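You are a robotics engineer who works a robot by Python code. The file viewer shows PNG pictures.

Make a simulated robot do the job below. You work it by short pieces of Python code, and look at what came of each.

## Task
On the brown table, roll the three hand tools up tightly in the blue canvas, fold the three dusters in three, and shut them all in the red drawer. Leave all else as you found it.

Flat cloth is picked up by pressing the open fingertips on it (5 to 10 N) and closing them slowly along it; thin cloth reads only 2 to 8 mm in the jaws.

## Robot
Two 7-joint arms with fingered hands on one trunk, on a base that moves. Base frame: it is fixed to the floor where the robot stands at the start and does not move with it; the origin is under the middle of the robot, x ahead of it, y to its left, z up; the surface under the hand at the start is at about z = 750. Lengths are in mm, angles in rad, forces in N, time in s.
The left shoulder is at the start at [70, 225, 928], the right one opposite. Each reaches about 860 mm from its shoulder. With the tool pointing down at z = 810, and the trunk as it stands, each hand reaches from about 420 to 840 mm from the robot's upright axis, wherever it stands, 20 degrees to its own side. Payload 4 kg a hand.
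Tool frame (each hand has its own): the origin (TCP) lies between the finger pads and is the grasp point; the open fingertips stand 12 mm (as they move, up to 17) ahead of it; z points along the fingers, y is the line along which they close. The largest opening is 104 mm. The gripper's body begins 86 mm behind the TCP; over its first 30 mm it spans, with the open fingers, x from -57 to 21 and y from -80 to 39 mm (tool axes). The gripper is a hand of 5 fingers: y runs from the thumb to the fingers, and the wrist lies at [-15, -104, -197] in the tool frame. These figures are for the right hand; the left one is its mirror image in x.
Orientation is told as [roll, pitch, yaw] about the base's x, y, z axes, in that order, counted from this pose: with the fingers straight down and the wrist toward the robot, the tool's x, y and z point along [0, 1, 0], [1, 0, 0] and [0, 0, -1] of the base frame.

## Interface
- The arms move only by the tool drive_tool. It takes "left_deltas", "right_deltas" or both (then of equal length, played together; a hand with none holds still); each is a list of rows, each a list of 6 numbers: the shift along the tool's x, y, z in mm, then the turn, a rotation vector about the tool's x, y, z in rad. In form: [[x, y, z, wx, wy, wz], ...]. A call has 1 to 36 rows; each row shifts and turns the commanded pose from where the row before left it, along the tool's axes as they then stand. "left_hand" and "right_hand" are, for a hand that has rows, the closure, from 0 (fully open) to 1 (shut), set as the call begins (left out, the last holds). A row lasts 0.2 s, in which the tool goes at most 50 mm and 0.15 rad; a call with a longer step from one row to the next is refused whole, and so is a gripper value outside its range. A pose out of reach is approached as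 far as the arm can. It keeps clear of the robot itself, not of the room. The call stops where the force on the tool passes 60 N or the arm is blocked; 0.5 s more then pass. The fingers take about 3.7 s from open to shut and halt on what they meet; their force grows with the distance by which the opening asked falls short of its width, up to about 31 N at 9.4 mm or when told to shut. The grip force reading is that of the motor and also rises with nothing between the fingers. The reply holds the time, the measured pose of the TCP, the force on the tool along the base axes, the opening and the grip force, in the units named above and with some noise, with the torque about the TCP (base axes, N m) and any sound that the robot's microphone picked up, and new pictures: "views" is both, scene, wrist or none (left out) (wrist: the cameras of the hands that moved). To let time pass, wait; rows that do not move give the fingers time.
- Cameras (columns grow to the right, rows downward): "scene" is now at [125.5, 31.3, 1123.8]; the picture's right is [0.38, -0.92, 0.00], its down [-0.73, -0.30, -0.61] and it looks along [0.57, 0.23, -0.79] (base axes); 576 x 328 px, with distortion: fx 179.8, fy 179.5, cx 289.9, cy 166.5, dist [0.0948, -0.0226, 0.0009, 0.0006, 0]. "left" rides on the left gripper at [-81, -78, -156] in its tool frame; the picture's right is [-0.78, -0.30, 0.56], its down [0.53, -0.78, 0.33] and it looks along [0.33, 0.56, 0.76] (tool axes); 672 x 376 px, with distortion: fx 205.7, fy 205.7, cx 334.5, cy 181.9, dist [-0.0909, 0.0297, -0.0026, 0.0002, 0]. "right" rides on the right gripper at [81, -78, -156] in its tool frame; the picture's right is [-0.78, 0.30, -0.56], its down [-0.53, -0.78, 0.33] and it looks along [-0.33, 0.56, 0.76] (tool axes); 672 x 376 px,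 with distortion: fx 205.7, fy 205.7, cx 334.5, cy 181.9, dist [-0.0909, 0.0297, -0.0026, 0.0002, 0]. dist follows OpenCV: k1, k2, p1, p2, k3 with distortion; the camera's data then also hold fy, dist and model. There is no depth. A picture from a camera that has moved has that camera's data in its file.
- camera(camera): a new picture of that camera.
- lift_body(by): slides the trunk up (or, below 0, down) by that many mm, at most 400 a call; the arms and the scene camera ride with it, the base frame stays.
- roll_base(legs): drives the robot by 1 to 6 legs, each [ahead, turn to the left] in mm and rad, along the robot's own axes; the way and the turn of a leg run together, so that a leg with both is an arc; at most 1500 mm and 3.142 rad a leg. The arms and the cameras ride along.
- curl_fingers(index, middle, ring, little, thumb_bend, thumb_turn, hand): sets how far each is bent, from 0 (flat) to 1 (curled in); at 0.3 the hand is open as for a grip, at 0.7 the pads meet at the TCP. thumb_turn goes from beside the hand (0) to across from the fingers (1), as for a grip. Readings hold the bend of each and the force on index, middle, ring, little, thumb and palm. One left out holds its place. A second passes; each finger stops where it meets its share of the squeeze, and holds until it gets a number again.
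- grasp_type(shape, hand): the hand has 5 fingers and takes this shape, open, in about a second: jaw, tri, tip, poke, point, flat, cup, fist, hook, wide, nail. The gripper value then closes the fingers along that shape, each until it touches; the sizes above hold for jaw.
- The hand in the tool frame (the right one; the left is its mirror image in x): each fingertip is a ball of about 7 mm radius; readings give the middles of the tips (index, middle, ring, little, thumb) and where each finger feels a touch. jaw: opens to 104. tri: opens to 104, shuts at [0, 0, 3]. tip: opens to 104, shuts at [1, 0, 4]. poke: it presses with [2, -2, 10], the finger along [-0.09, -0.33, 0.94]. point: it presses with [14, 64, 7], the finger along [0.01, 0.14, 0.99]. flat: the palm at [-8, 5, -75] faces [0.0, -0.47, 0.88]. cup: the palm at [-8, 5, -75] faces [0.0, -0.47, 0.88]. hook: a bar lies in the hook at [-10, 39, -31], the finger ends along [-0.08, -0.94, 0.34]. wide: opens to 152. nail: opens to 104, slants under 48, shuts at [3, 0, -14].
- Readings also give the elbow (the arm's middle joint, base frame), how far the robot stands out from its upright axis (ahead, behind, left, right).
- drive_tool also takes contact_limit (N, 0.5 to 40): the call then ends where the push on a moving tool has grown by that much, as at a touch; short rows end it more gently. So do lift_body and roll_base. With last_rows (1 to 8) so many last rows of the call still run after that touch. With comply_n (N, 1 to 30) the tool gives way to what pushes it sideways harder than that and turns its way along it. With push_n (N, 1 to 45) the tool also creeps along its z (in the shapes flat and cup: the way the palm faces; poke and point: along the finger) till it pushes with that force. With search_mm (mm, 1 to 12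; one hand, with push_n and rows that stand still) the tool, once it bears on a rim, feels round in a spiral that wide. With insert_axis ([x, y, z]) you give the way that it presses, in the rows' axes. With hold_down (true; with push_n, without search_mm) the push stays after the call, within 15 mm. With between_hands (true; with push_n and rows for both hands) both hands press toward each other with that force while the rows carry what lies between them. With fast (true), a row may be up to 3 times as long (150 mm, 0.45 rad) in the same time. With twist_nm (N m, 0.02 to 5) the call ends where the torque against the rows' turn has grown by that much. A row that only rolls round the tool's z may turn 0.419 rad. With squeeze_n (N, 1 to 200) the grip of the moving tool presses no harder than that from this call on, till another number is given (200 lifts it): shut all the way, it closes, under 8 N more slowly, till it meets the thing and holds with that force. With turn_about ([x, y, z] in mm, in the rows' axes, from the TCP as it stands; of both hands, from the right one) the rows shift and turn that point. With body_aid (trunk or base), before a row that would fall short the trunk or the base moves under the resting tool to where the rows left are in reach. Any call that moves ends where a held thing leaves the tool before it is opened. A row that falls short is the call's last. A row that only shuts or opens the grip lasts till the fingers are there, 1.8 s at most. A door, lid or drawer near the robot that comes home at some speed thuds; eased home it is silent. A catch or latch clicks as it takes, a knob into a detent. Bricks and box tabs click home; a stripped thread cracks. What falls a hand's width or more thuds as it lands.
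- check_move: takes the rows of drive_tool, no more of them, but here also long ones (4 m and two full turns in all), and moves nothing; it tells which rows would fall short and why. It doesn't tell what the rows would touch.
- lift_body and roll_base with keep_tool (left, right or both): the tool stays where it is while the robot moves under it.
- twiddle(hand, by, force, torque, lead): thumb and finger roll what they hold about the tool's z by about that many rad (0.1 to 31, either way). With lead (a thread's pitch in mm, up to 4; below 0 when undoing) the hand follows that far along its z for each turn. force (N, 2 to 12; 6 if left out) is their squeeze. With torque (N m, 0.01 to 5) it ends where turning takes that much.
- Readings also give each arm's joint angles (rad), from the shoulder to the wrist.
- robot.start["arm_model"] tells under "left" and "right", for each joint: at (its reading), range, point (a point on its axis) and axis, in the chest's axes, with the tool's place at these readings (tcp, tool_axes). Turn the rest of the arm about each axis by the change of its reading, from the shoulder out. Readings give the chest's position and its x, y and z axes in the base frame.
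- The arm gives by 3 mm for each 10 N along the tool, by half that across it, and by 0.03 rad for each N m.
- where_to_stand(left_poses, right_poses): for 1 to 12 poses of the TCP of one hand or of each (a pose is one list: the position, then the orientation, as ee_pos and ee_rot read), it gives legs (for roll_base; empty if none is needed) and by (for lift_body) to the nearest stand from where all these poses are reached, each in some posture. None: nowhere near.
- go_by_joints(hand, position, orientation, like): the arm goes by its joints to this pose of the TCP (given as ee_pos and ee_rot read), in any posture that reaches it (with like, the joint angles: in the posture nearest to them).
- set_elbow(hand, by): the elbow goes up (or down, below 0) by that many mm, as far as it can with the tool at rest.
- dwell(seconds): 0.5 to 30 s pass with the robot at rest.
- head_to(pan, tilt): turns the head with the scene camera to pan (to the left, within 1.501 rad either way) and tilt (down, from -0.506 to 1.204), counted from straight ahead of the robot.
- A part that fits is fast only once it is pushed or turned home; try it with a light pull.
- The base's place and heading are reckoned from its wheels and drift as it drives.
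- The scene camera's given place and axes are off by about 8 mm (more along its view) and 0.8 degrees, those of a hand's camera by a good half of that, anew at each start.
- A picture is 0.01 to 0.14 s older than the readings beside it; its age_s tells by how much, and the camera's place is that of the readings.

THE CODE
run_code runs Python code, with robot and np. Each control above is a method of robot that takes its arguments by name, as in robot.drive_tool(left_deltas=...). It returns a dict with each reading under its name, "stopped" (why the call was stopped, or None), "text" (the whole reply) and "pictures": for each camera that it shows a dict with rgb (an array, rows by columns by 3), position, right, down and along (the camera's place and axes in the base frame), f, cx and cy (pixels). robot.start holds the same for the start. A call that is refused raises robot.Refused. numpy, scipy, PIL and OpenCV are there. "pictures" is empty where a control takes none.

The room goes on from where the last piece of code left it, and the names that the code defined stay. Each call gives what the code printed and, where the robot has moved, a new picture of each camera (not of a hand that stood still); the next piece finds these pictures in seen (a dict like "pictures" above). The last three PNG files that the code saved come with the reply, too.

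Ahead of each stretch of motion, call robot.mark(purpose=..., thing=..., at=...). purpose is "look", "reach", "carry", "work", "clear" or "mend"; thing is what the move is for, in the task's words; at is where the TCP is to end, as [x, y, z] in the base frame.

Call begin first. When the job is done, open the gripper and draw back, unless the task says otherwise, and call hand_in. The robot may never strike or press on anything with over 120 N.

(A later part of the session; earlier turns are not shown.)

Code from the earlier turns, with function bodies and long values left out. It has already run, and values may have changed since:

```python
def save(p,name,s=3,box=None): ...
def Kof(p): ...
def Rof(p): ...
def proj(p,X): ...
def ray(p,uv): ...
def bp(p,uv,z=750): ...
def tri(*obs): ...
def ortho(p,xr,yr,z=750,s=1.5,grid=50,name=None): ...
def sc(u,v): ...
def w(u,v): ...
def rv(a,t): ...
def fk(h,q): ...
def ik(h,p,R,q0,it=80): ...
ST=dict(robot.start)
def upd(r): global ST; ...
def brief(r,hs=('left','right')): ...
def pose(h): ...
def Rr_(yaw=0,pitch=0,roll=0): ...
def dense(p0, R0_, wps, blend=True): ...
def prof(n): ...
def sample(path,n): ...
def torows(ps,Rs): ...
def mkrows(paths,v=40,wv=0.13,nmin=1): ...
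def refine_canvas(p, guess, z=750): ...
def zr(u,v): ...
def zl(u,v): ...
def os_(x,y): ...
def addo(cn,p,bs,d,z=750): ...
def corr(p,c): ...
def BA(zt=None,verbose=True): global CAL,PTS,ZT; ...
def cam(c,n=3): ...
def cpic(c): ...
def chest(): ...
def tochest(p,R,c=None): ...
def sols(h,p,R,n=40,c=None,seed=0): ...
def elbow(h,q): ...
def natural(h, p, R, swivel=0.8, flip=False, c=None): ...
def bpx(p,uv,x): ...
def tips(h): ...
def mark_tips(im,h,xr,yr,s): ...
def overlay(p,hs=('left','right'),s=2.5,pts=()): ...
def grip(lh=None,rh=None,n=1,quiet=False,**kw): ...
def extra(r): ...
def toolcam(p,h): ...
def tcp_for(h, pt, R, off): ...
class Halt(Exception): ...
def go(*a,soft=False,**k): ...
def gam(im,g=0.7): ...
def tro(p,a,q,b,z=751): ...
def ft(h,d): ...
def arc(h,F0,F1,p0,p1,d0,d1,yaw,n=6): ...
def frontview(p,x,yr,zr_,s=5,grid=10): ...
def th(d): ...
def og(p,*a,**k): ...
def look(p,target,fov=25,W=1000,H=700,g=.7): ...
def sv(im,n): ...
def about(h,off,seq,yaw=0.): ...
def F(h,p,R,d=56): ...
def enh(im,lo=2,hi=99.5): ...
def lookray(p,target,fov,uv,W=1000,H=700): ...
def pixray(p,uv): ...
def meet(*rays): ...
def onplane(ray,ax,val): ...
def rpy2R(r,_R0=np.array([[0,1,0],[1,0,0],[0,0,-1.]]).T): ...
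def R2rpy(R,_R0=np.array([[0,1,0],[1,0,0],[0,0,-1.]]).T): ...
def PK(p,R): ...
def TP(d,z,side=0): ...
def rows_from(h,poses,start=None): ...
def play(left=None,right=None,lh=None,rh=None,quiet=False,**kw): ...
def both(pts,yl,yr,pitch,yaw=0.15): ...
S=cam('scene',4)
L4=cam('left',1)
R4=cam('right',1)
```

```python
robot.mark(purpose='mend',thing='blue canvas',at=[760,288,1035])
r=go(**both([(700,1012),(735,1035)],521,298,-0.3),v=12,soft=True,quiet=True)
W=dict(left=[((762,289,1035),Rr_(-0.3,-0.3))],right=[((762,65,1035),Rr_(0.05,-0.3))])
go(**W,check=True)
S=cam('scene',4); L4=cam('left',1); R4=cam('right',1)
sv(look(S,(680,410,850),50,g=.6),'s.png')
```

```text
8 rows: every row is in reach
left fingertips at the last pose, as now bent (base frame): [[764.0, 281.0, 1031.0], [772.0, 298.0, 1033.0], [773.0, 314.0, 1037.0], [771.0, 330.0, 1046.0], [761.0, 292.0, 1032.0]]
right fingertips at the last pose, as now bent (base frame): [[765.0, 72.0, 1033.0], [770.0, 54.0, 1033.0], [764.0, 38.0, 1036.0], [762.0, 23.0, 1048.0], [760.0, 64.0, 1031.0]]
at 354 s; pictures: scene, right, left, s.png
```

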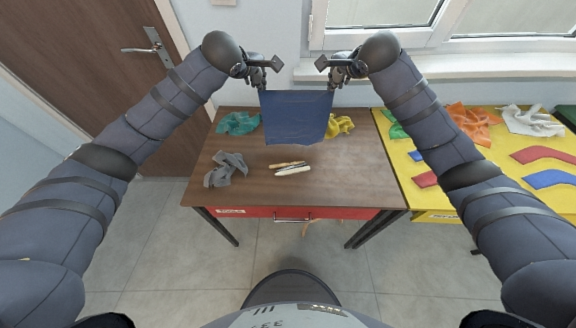

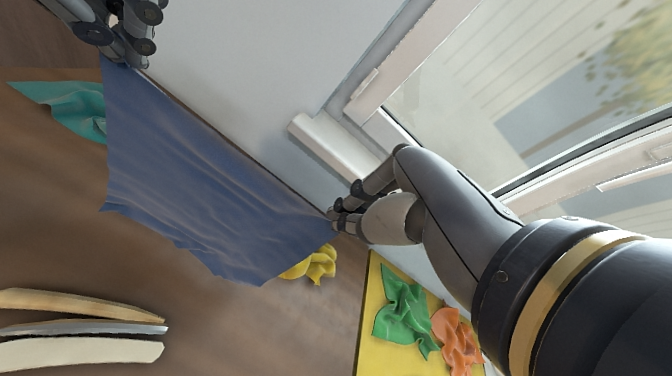

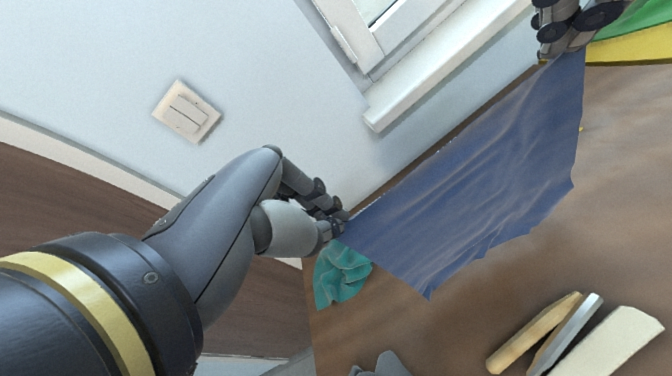

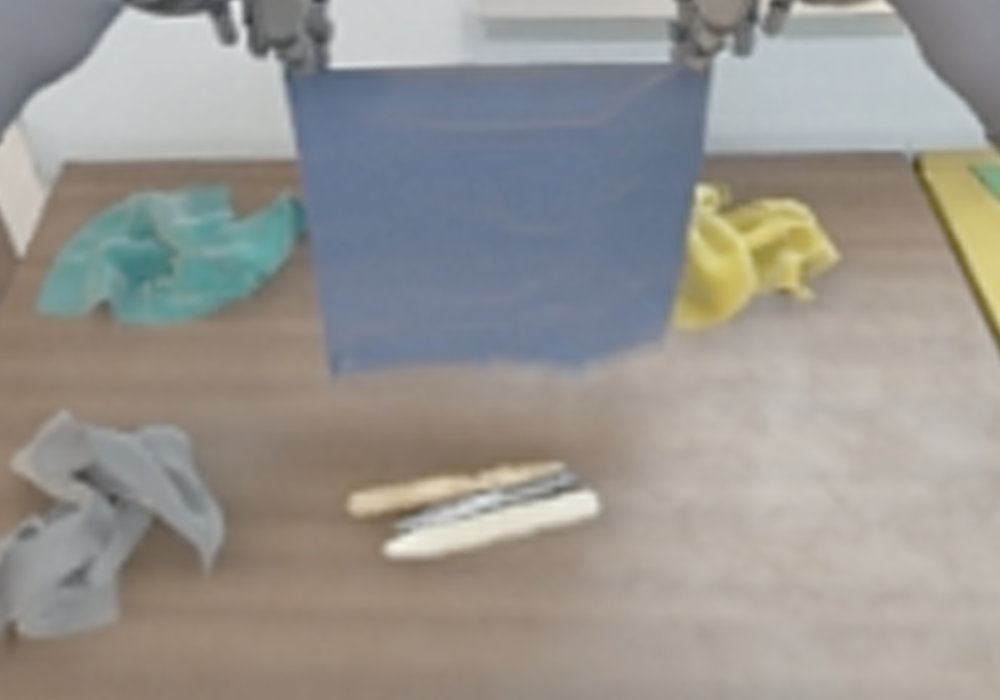

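```python
def both2(pts,yl,yr,pitch,yawl,yawr):
    L=[];Rr=[]
    g=lambda v,i: v[i] if hasattr(v,'__len__') else v
    for i,(x,z) in enumerate(pts):
        L.append(((x,g(yl,i),z),Rr_(g(yawl,i),g(pitch,i)))); Rr.append(((x,g(yr,i),z),Rr_(g(yawr,i),g(pitch,i))))
    return dict(left=L,right=Rr)
W1=both2([(760,1030),(762,1003),(720,995)],292,68,-0.3,-0.3,0.05)
W2=both2([(600,900),(505,805),(452,762)],292,68,[-0.45,-0.55,-0.6],-0.4,0.05)
go(left=W1['left']+W2['left'],right=W1['right']+W2['right'],check=True)
```

```text
28 rows: every row is in reach
left fingertips at the last pose, as now bent (base frame): [[454.0, 285.0, 760.0], [463.0, 301.0, 763.0], [464.0, 318.0, 765.0], [462.0, 335.0, 773.0], [451.0, 296.0, 759.0]]
right fingertips at the last pose, as now bent (base frame): [[456.0, 74.0, 761.0], [461.0, 56.0, 762.0], [454.0, 40.0, 763.0], [449.0, 25.0, 774.0], [451.0, 66.0, 757.0]]
at 354 s; pictures: scene
```

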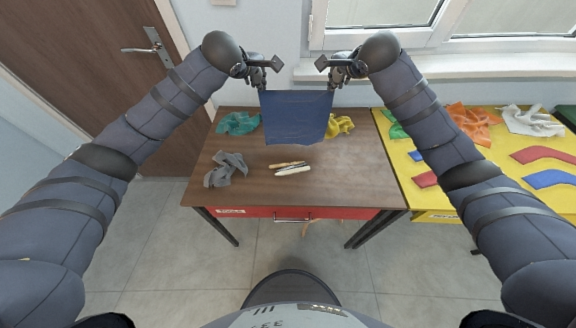

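```python
robot.mark(purpose='mend',thing='blue canvas',at=[452,292,762])
r=go(left=W1['left'][:2],right=W1['right'][:2],v=30,soft=True,quiet=True)
r=go(left=W1['left'][2:]+W2['left'],right=W1['right'][2:]+W2['right'],v=24,soft=True)
S=cam('scene',6); L4=cam('left',3); R4=cam('right',3)
sv(og(S,(420,800),(0,560),z=752,s=2,grid=50),'o.png')
sv(look(L4,(580,200,752),75),'l.png')
```

```text
t=362.2 stop=None
  left p=[452.3, 291.2, 760.8] rot=[0.003, -0.6, -0.401] F=[2.1, -0.1, 0.1] w=0.0 g=14.1 ff=[0.0, 0.0, 0.0, 0.0, 0.0, 0.0]
  right p=[451.8, 68.5, 761.9] rot=[-0.007, -0.602, 0.052] F=[-0.4, -0.3, -0.6] w=0.0 g=13.7 ff=[0.0, 0.0, 0.1, 0.1, 0.0, 0.0]
at 362 s; pictures: scene, right, left, o.png, l.png
```

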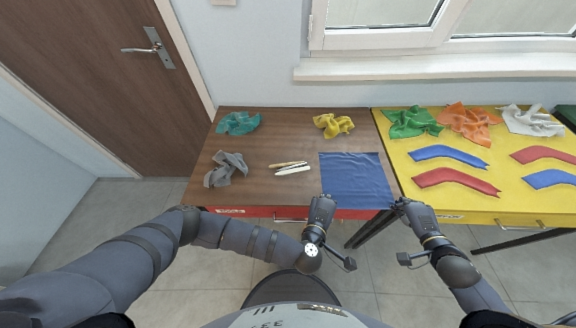

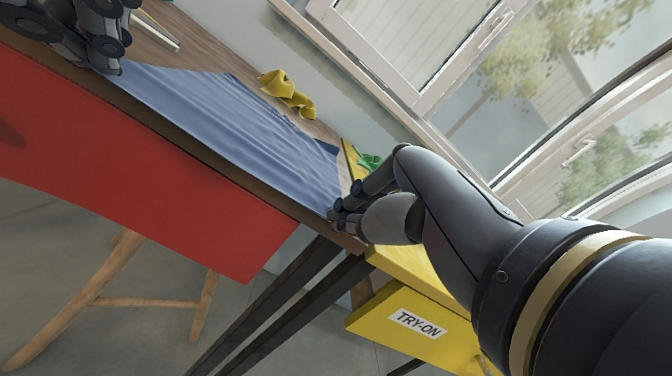

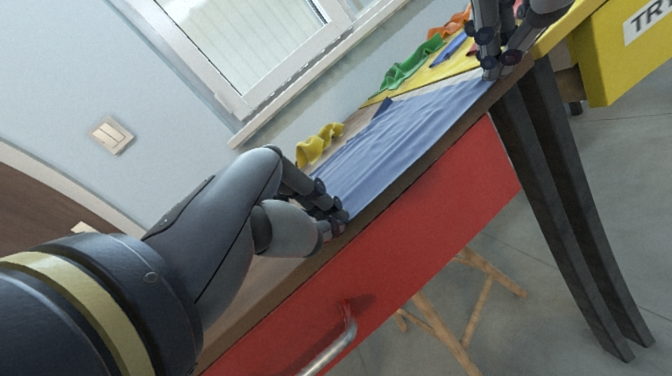

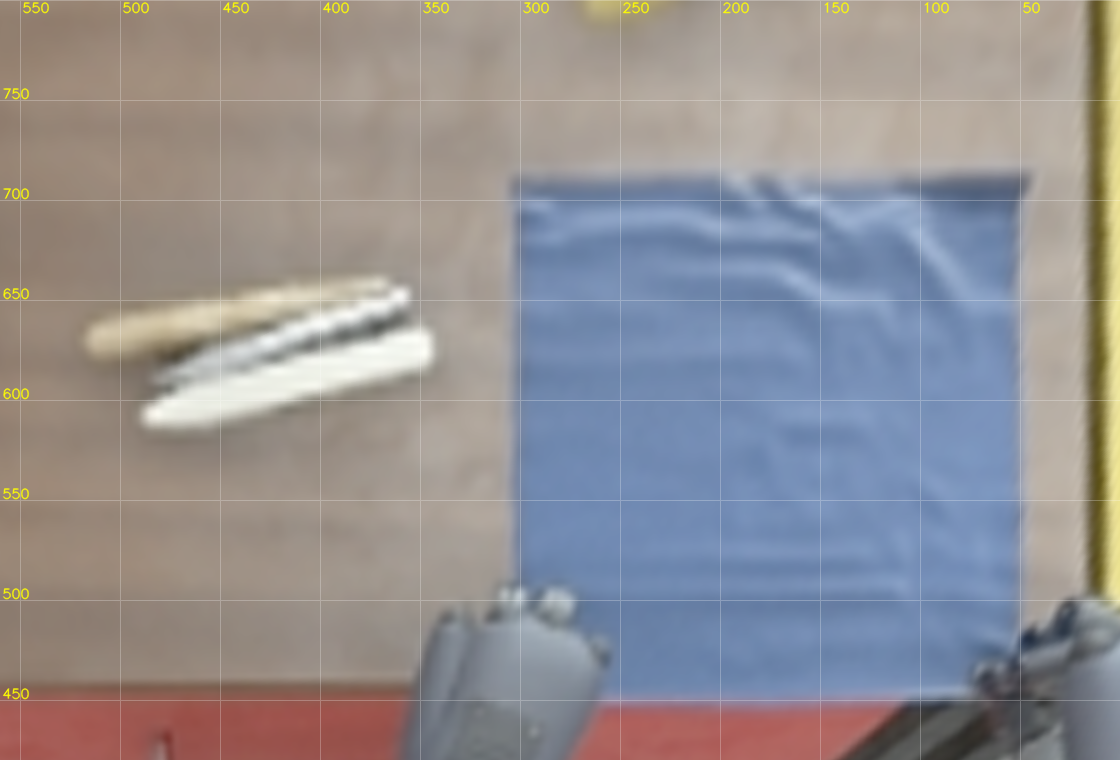

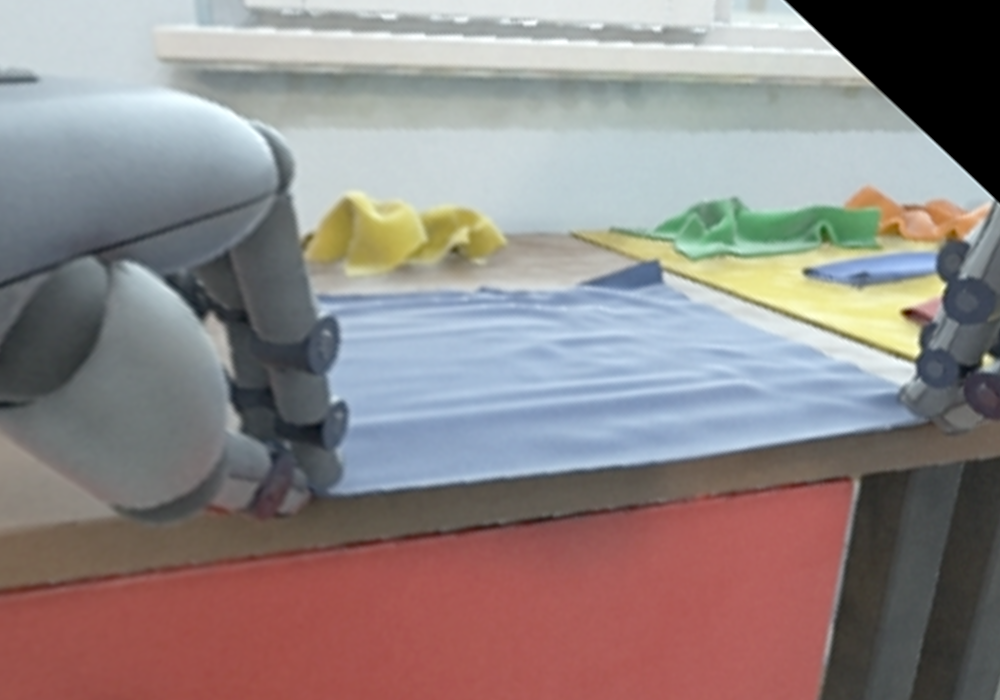

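```python
pp,RR=pose('left')
robot.mark(purpose='clear',thing='blue canvas',at=[425,300,775])
r=go(left=[(pp+[-3,0,0],RR)],nmin=4,lh=0.75,squeeze_n=200,soft=True,quiet=True)
r=go(left=[(pp+[-28,8,2],RR),(pp+[-20,30,60],Rr_(-0.25,-0.45)),((615,480,830),Rr_(0.15,0))],v=40,soft=True)
robot.mark(purpose='reach',thing='wooden hand tool',at=[633,495,745])
r=upd(robot.grasp_type(shape='nail',hand='left'))
S=cam('scene',4); L4=cam('left',4)
sv(og(L4,(560,700),(320,540),z=757,s=5,grid=20),'o.png')
sv(og(S,(420,800),(0,560),z=752,s=2,grid=50),'o2.png')
```

```text
t=367.0 stop=None
  left p=[615.2, 480.7, 830.3] rot=[-0.007, 0.0, 0.15] F=[-0.2, -0.1, 0.6] w=26.0 g=0.1 ff=[0.1, 0.0, 0.0, 0.0, 0.0, 0.0]
at 371 s; pictures: scene, left, o.png, o2.png
```

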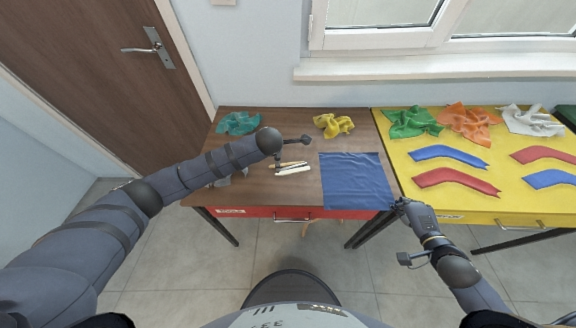

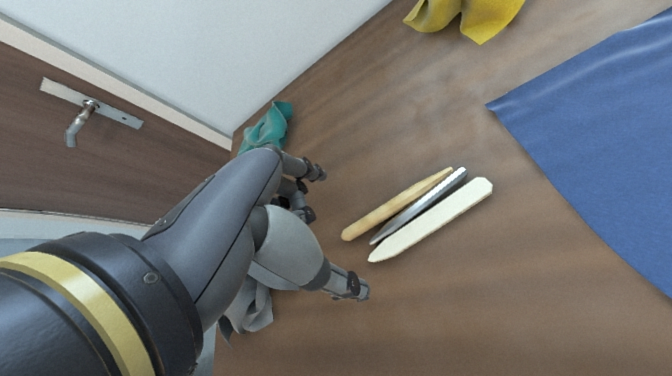

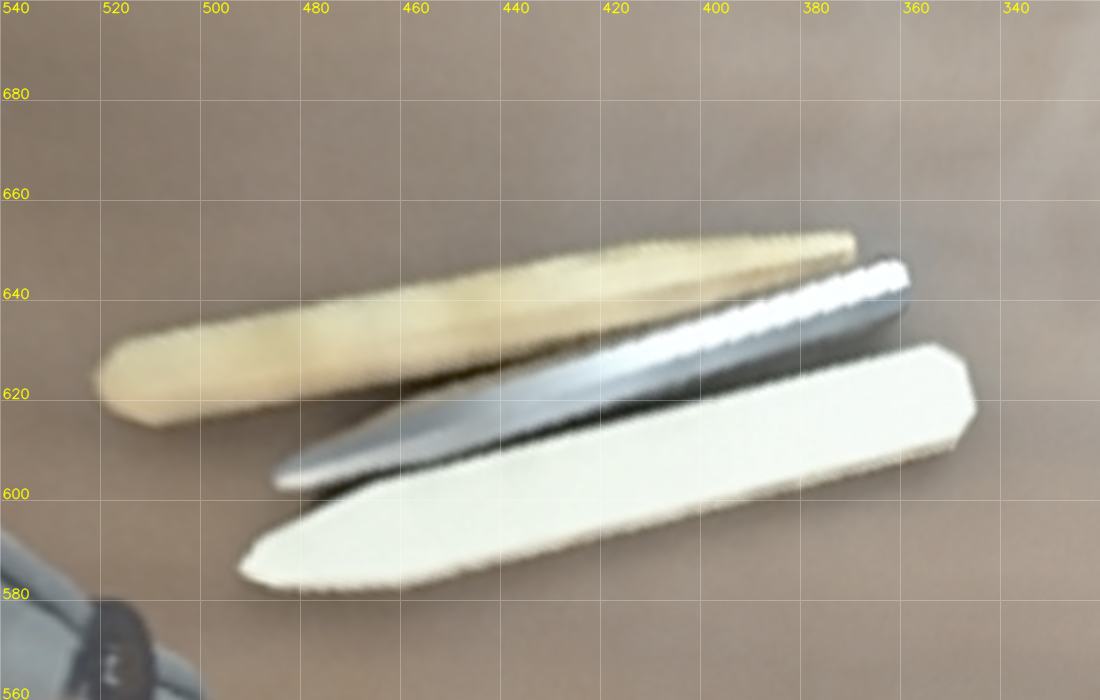

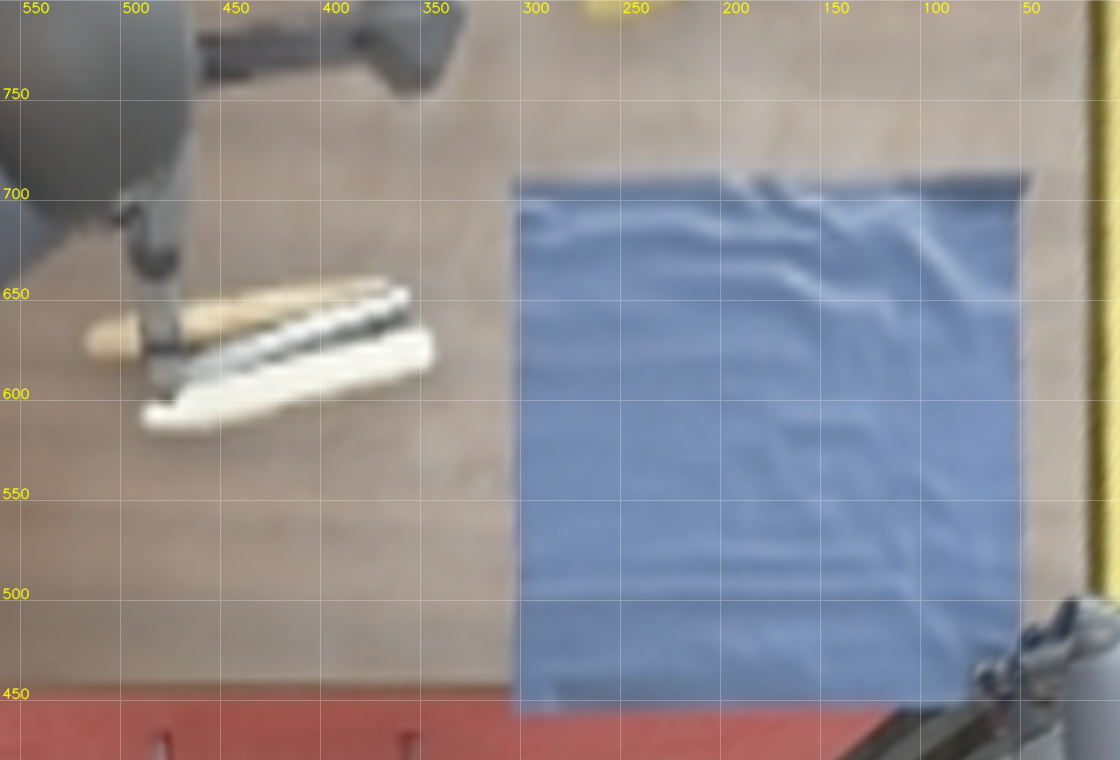

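```python
def nail_at(h,c,yaw,clear):
    # TCP pose that puts the middle between index and thumb tips over c, the lower tip 'clear' mm above z=750
    T=np.array(ST[h+'_fingertips']); m=(T[0]+T[4])/2; R=Rr_(yaw,0)
    p=np.array([c[0],c[1],0.])-R@np.array([m[0],m[1],0]); p[2]=750+7.8+clear+max(T[0][2],T[4][2])
    return p,R
robot.mark(purpose='reach',thing='wooden hand tool',at=[626,503,750])
r=go(left=[((626,503,795),Rr_(0.18,0))],nmin=13,lh=0.72,quiet=True)
print(ST['left_fingertips'],ST['left_gripper_width'])
wp=nail_at('left',(626.5,502),0.18,4); print(wp[0])
r=go(left=[wp],v=14)
L4=cam('left',3)
im=og(L4,(570,680),(440,550),z=757,s=7,grid=20); mark_tips(im,'left',(570,680),(440,550),7); sv(im,'o.png')
```

```text
[[-2.2, 22.2, -14.5], [9.2, -4.5, -47.2], [24.9, -7.0, -55.0], [36.4, -8.4, -61.8], [-1.9, -22.6, -14.7]] 28.5
[626.32975811 504.05268548 747.3       ]
t=376.0 stop=None
  left p=[626.3, 504.0, 746.9] rot=[0.002, -0.002, 0.183] F=[0.9, 0.7, 0.2] w=28.5 g=0.1 ff=[0.0, 0.0, 0.0, 0.0, 0.1, 0.0]
at 376 s; pictures: scene, left, o.png
```

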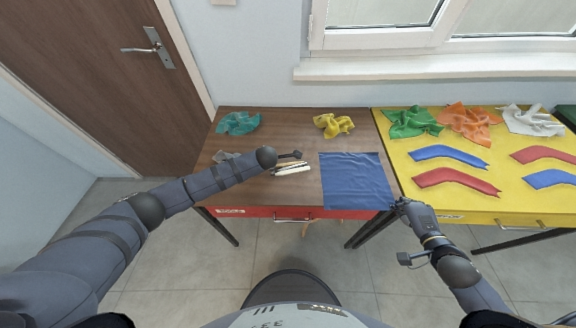

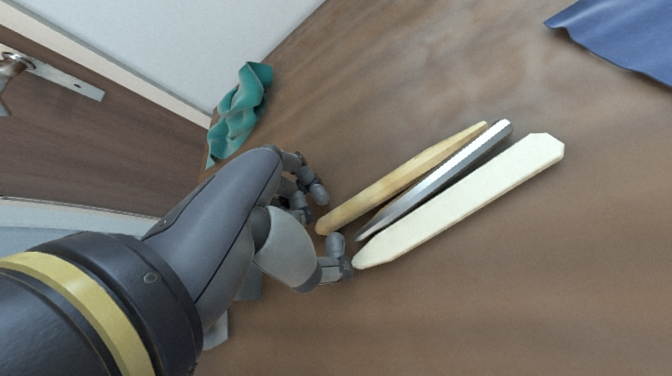

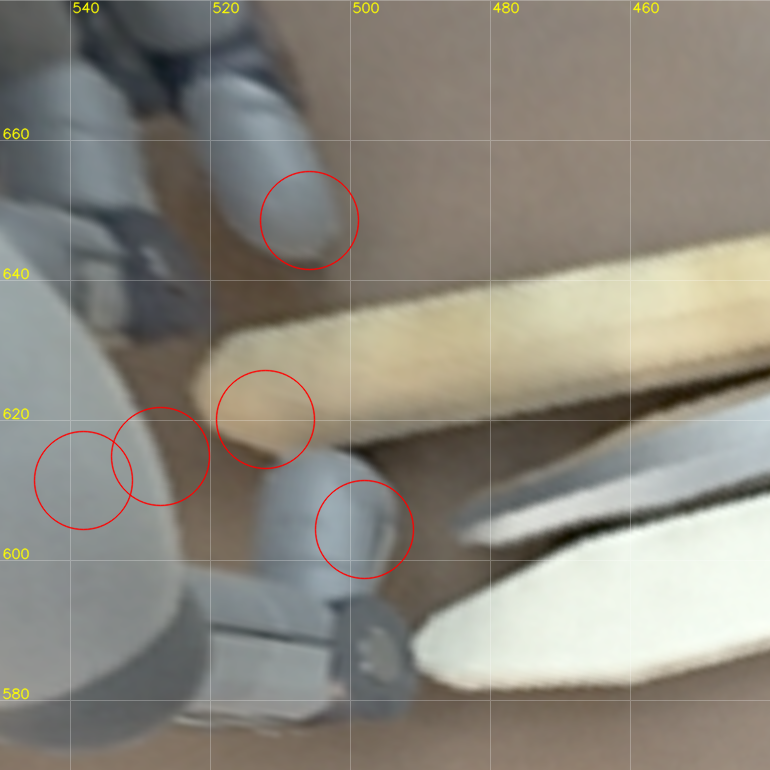

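```python
robot.mark(purpose='reach',thing='wooden hand tool',at=[626,504,743])
pp,RR=pose('left')
r=go(left=[(np.array([pp[0],pp[1],743.5]),RR)],nmin=3,push_n=3,quiet=True)
r=grip(lh=1.0,n=4,push_n=3,squeeze_n=12)
pp,RR=pose('left')
robot.mark(purpose='carry',thing='wooden hand tool',at=[527,236,748])
r=go(left=[(pp+[0,0,32],RR)],v=8,soft=True)
print(ST['left_fingertips'])
L4=cam('left',2); S=cam('scene',3)
sv(look(L4,(635,440,770),70),'l.png')
sv(look(cam('right',2),(620,440,775),35),'r.png')
```

```text
t=379.0 stop=None
  left p=[626.5, 504.7, 742.4] rot=[0.0, -0.005, 0.187] F=[0.8, 1.6, 3.9] w=10.5 g=12.3 ff=[14.2, 0.1, 0.0, 0.0, 10.5, 0.0]
   >> left_mean force: [1.4, 1.08, 2.75]
   >> left_touch: [[-4.7, 8.8, -13.7], -, -, -, [-2.6, -8.6, -14.7]]
   >> right_mean force: [-0.81, -2.08, -0.55]
t=380.6 stop=None
  left p=[625.9, 504.1, 772.7] rot=[0.002, -0.002, 0.185] F=[0.3, 0.7, -0.4] w=9.0 g=12.0 ff=[10.1, 0.1, 0.1, 0.0, 10.0, 0.0]
   >> left_touch: [[-3.9, 6.8, -13.9], -, -, -, [-2.8, -7.8, -14.1]]
[[-3.9, 10.6, -13.9], [9.1, -3.3, -57.5], [24.4, -5.0, -65.9], [37.8, -5.0, -70.8], [-3.3, -12.6, -14.6]]
at 381 s; pictures: scene, left, l.png, r.png
```

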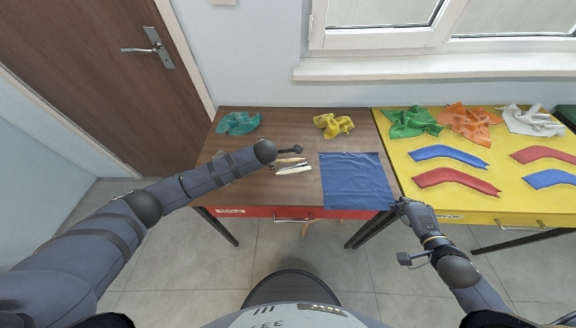

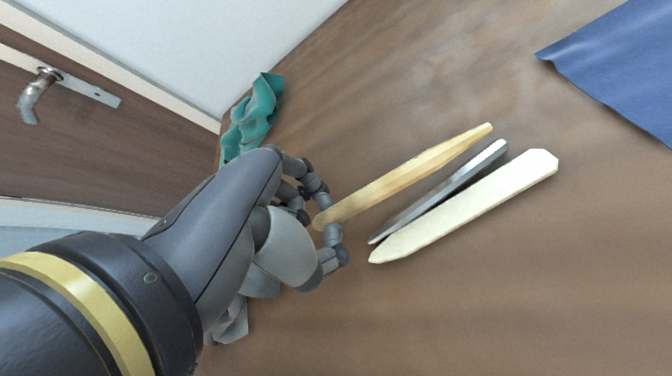

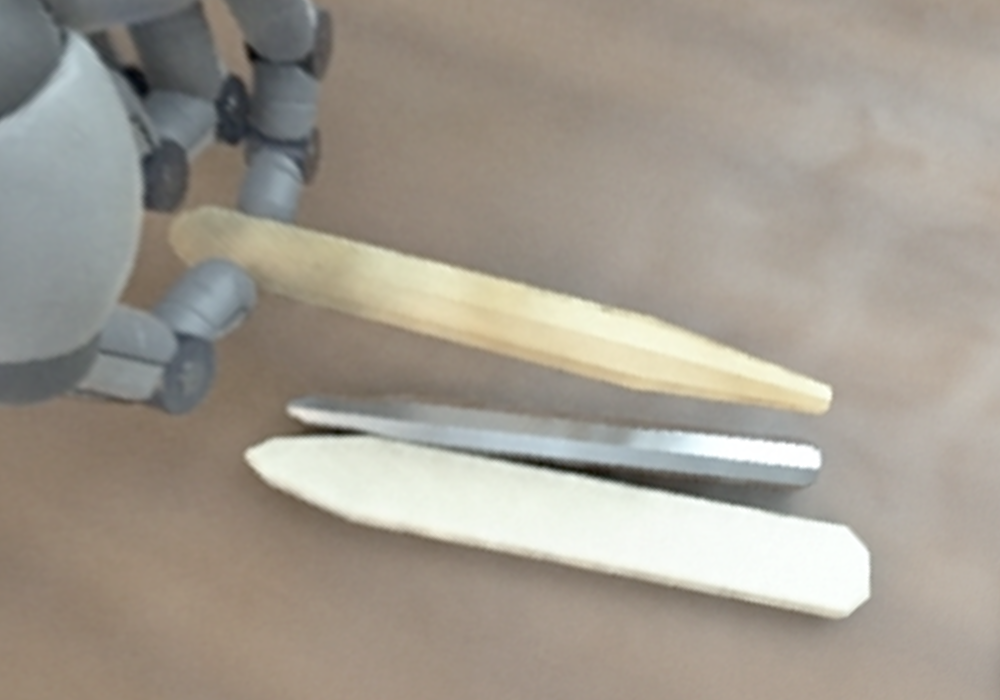

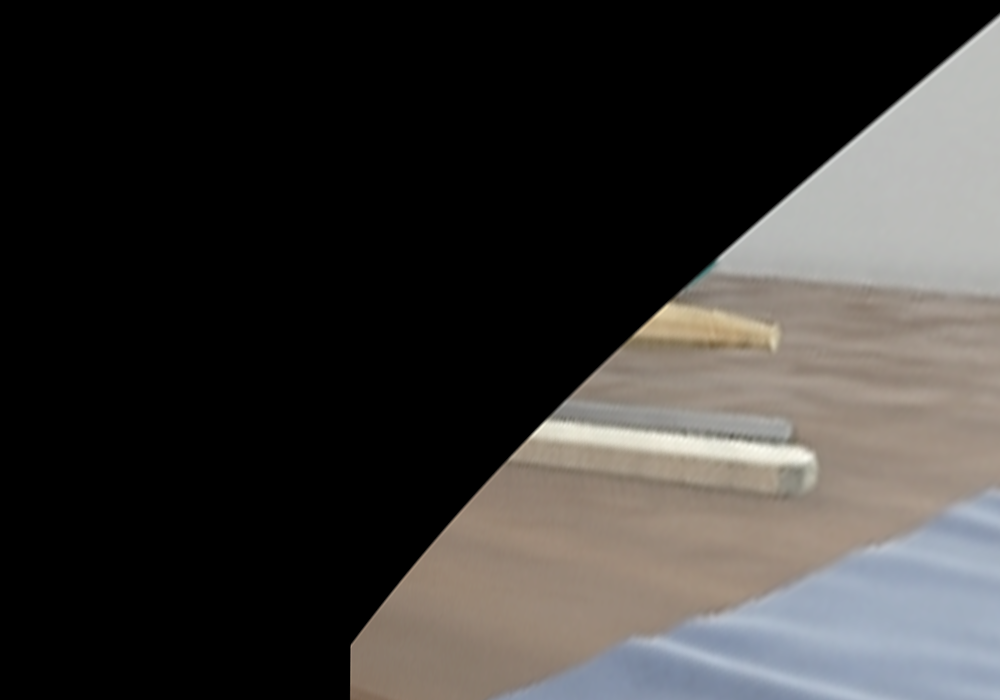

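```python
R00=Rr_(0,0)
W=[((540,300,785),Rr_(0.04,0)),((525,237,775),R00),((525,237,746.5),R00)]
go(left=W,check=True)
r=go(left=W[:2],v=35,soft=True,quiet=True)
r=go(left=W[2:],v=8,soft=True)
robot.mark(purpose='clear',thing='wooden hand tool',at=[525,237,790])
r=grip(lh=0.74,n=1,squeeze_n=200,quiet=True)
r=go(left=[((525,237,785),R00),((590,400,800),Rr_(0.24,0))],v=35,soft=True)
L4=cam('left',3); S=cam('scene',3)
sv(og(L4,(440,700),(40,520),z=757,s=2.5,grid=20),'o.png')
print(ST['left_fingertips'])
```

```text
11 rows: every row is in reach
left fingertips at the last pose, as now bent (base frame): [[536.0, 233.0, 761.0], [522.0, 245.0, 805.0], [520.0, 262.0, 813.0], [520.0, 274.0, 818.0], [512.0, 234.0, 762.0]]
t=384.7 stop=None
  left p=[525.0, 236.9, 745.9] rot=[0.0, 0.0, 0.0] F=[0.7, -1.5, -1.1] w=9.6 g=11.9 ff=[11.4, 0.0, 0.0, 0.1, 11.5, 0.0]
   >> left_touch: [[-3.5, 5.9, -14.4], -, -, -, [-2.9, -8.1, -15.6]]
t=388.9 stop=None
  left p=[590.1, 400.5, 800.3] rot=[0.0, -0.002, 0.241] F=[3.0, 0.0, -0.6] w=27.6 g=0.2 ff=[0.0, 0.1, 0.0, 0.0, 0.0, 0.0]
[[-1.5, 20.3, -13.9], [8.7, -4.3, -46.6], [24.8, -6.8, -56.1], [36.7, -8.6, -61.6], [-2.4, -21.4, -15.1]]
at 389 s; pictures: scene, left, o.png
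```

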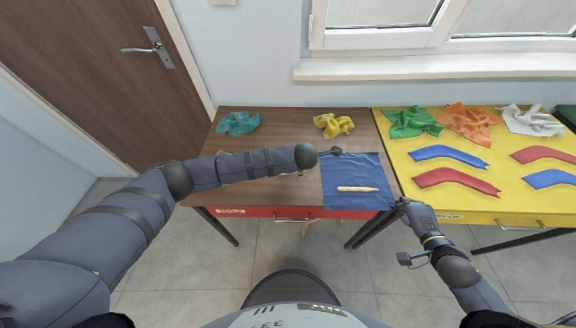

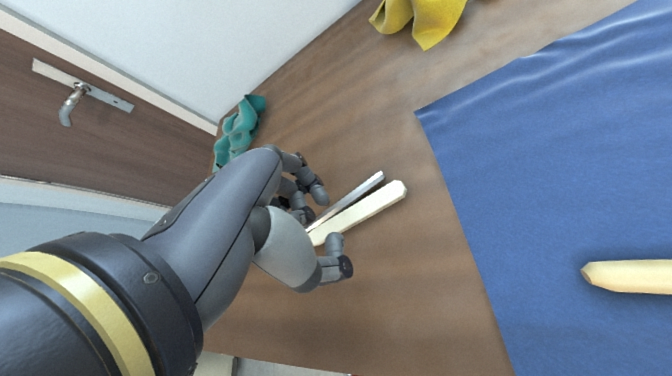

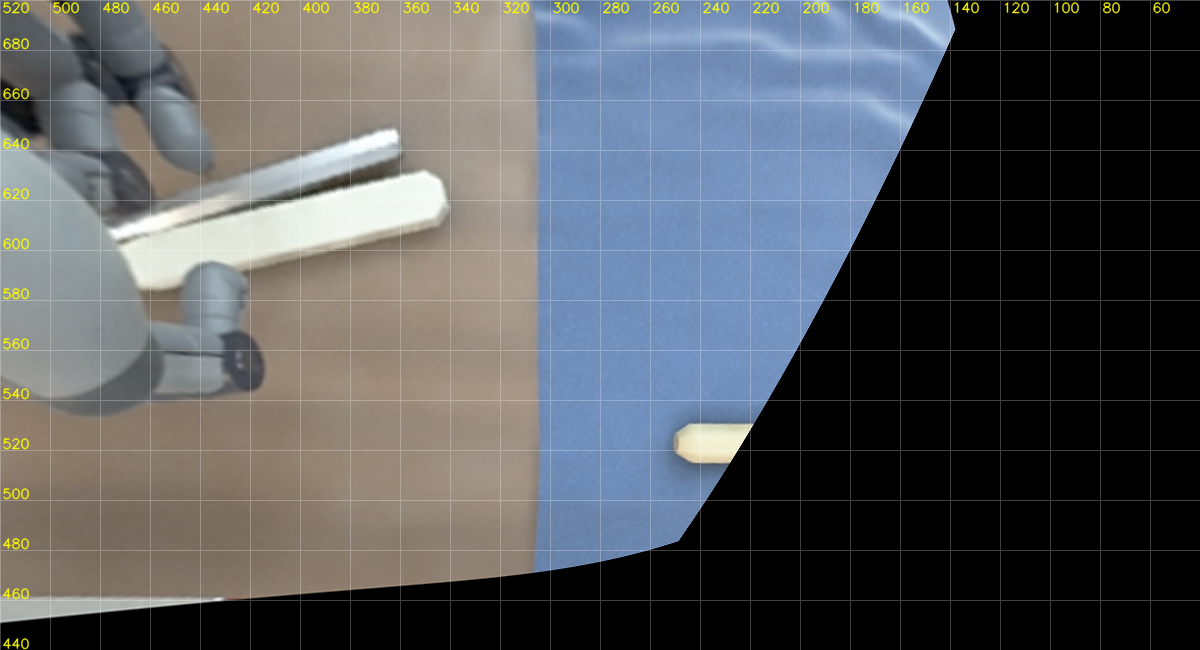

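```python
Ti=np.array(ST['left_fingertips'][0]); Rb=Rr_(0.235,0); n_=np.array([np.cos(0.235),np.sin(0.235),0])
B=np.array([602.,416,0])
IP=lambda p:(tcp_for('left',p,Rb,Ti),Rb)
robot.mark(purpose='reach',thing='steel hand tool',at=[626,414,745])
r=go(left=[IP(B+[0,0,775]),IP(B+[0,0,766.3])],v=10,hold=1)
r=go(left=[IP(B-30*n_+[0,0,766])],v=8)
r=go(left=[IP(B-30*n_+[0,0,778]),nail_at('left',(626.5,414),0.30,18)],v=20,lh=0.77,quiet=True)
L4=cam('left',3)
im=og(L4,(540,680),(330,510),z=757,s=5,grid=20); mark_tips(im,'left',(540,680),(330,510),5); sv(im,'o.png')
print(ST['left_fingertips'])
```

```text
t=390.8 stop=None
  left p=[582.1, 412.3, 751.9] rot=[0.002, -0.002, 0.234] F=[0.8, 0.1, 1.1] w=27.6 g=0.0 ff=[0.9, 0.0, 0.0, 0.0, 0.0, 0.0]
   >> left_touch: [[-6.2, 15.3, -7.2], -, -, -, -]
t=392.2 stop=None
  left p=[552.8, 406.2, 752.0] rot=[0.002, -0.002, 0.234] F=[0.7, -0.1, -2.1] w=27.3 g=0.0 ff=[0.1, 0.1, 0.0, 0.1, 0.1, 0.1]
[[-2.7, 19.4, -13.3], [8.9, -3.6, -47.8], [24.9, -6.2, -54.6], [36.7, -8.5, -62.0], [-1.6, -19.6, -15.0]]
at 394 s; pictures: scene, left, o.png
```

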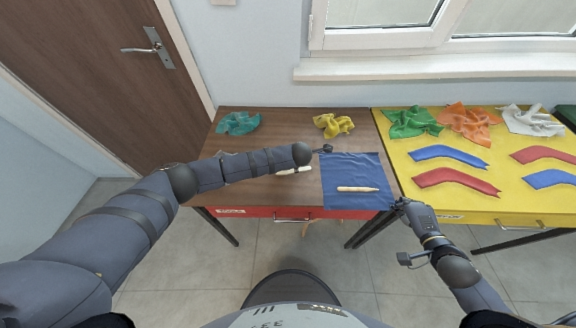

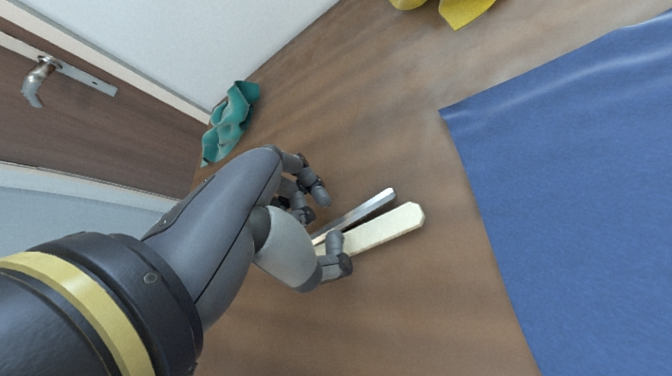

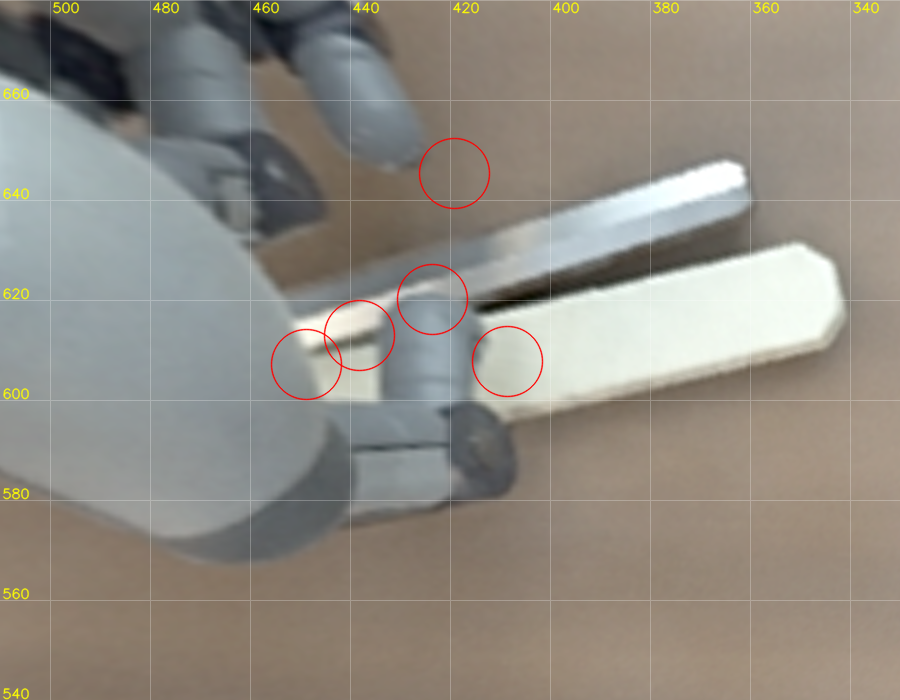

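```python
n_=np.array([np.cos(0.30),np.sin(0.30),0])
robot.mark(purpose='reach',thing='steel hand tool',at=[650,422,745])
p1,Rb=nail_at('left',(624.5,413.5),0.30,9.3)
r=go(left=[(p1,Rb)],v=6,quiet=True)
r=go(left=[(p1+30*n_,Rb)],v=7)
L4=cam('left',3)
im=og(L4,(560,700),(330,510),z=757,s=5,grid=20); mark_tips(im,'left',(560,700),(330,510),5); sv(im,'o.png')
print(tips('left').round(1))
```

```text
t=396.6 stop=None
  left p=[652.3, 423.8, 754.4] rot=[-0.002, 0.003, 0.3] F=[0.1, -0.3, 2.6] w=23.9 g=0.1 ff=[0.1, 0.0, 0.0, 0.0, 2.5, 0.0]
   >> left_touch: [-, -, -, -, [-0.5, -20.5, -7.3]]
[[671.7 427.  767.6]
 [646.3 431.4 802.2]
 [639.1 445.9 809. ]
 [633.5 456.5 816.4]
 [634.1 416.5 769.5]]
at 397 s; pictures: scene, left, o.png
```

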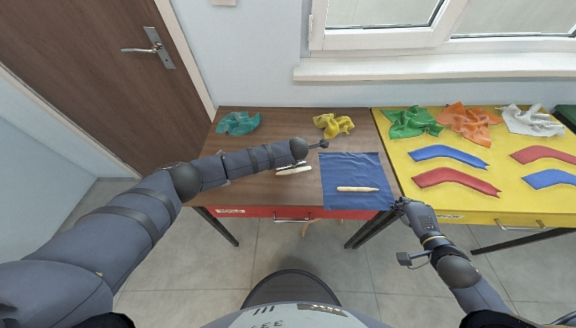

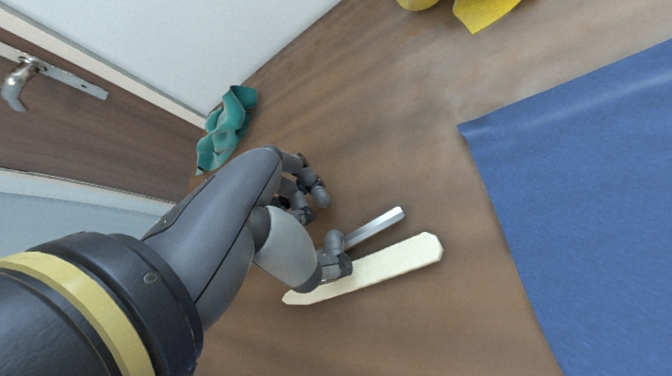

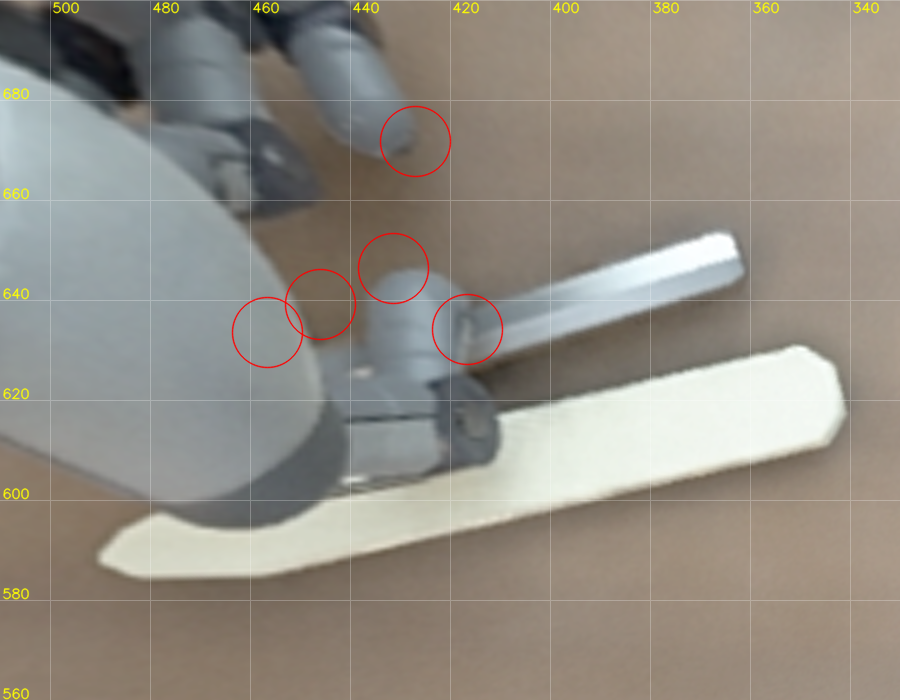

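```python
Tt=np.array(ST['left_fingertips'][4])
TT=lambda p:(tcp_for('left',p,Rb,Tt),Rb)
a=np.array([619.5,411.5,0])
robot.mark(purpose='reach',thing='steel hand tool',at=[655,424,745])
r=go(left=[TT((632,415.5,773)),TT(a+[0,0,772]),TT(a+[0,0,764.5])],v=7,quiet=True)
print(tips('left')[4].round(1),ST['left_finger forces'])
r=go(left=[TT(a+4*n_+[0,0,762.5]),TT(a+10*n_+[0,0,760]),TT(a+24*n_+[0,0,759.5])],v=5)
L4=cam('left',3)
im=og(L4,(560,700),(330,510),z=757,s=5,grid=20); mark_tips(im,'left',(560,700),(330,510),5); sv(im,'o.png')
print(tips('left').round(1))
```

```text
[619.7 411.4 765.8] [0.2, 0.0, 0.1, 0.0, 4.1, 0.0]
t=400.4 stop=None
  left p=[660.4, 425.9, 744.1] rot=[0.0, 0.0, 0.304] F=[1.5, -0.2, 2.4] w=23.9 g=0.0 ff=[0.0, 0.1, 0.0, 0.1, 2.8, 0.1]
   >> left_touch: [-, -, -, -, [0.6, -42.1, -11.6]]
[[679.3 429.6 757.3]
 [654.3 433.3 791.9]
 [647.  447.8 798.7]
 [641.3 458.4 806.1]
 [641.8 416.9 759.6]]
at 402 s; pictures: scene, left, o.png
```

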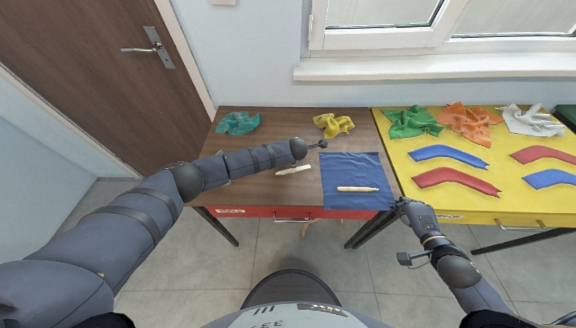

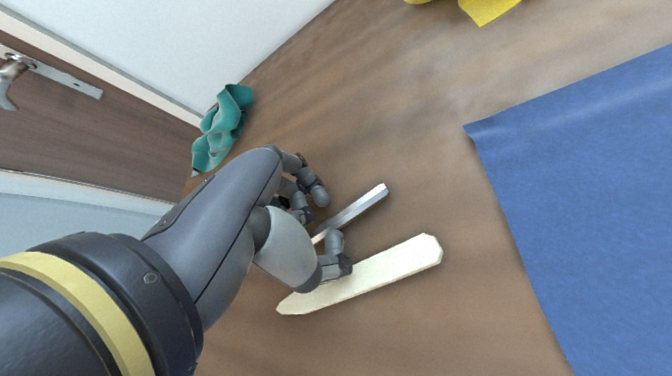

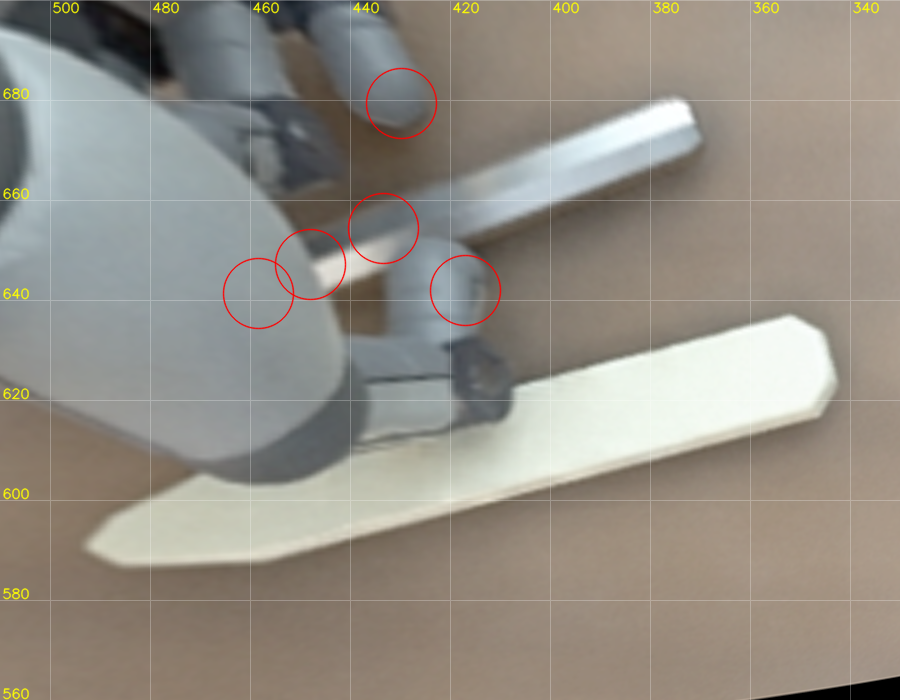

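```python
pp,RR=pose('left'); Rb=Rr_(0.36,0)
r=go(left=[(np.array([657,427,743.2]),Rb)],nmin=5,lh=1.0,push_n=3,squeeze_n=15)
pp,RR=pose('left')
robot.mark(purpose='carry',thing='steel hand tool',at=[556,172,747])
r=go(left=[(pp+[0,0,32],RR)],v=8,soft=True)
L4=cam('left',2)
im=og(L4,(580,720),(330,520),z=788,s=5,grid=20); mark_tips(im,'left',(580,720),(330,520),5); sv(im,'o.png')
```

```text
t=403.7 stop=None
  left p=[657.2, 427.1, 743.3] rot=[-0.002, -0.002, 0.354] F=[0.9, 0.1, -0.7] w=6.5 g=14.6 ff=[13.6, 0.0, 0.0, 0.0, 13.2, 0.0]
   >> left_touch: [[-2.6, 4.4, -14.3], -, -, -, [-3.0, -8.0, -15.4]]
t=405.4 stop=None
  left p=[656.7, 426.9, 774.8] rot=[-0.002, -0.002, 0.354] F=[0.5, 0.5, -1.9] w=5.0 g=14.7 ff=[13.5, 0.0, 0.1, 0.0, 13.5, 0.0]
   >> left_touch: [[-4.7, 4.5, -14.0], -, -, -, [-2.6, -7.8, -15.6]]
at 405 s; pictures: scene, left, o.png
```

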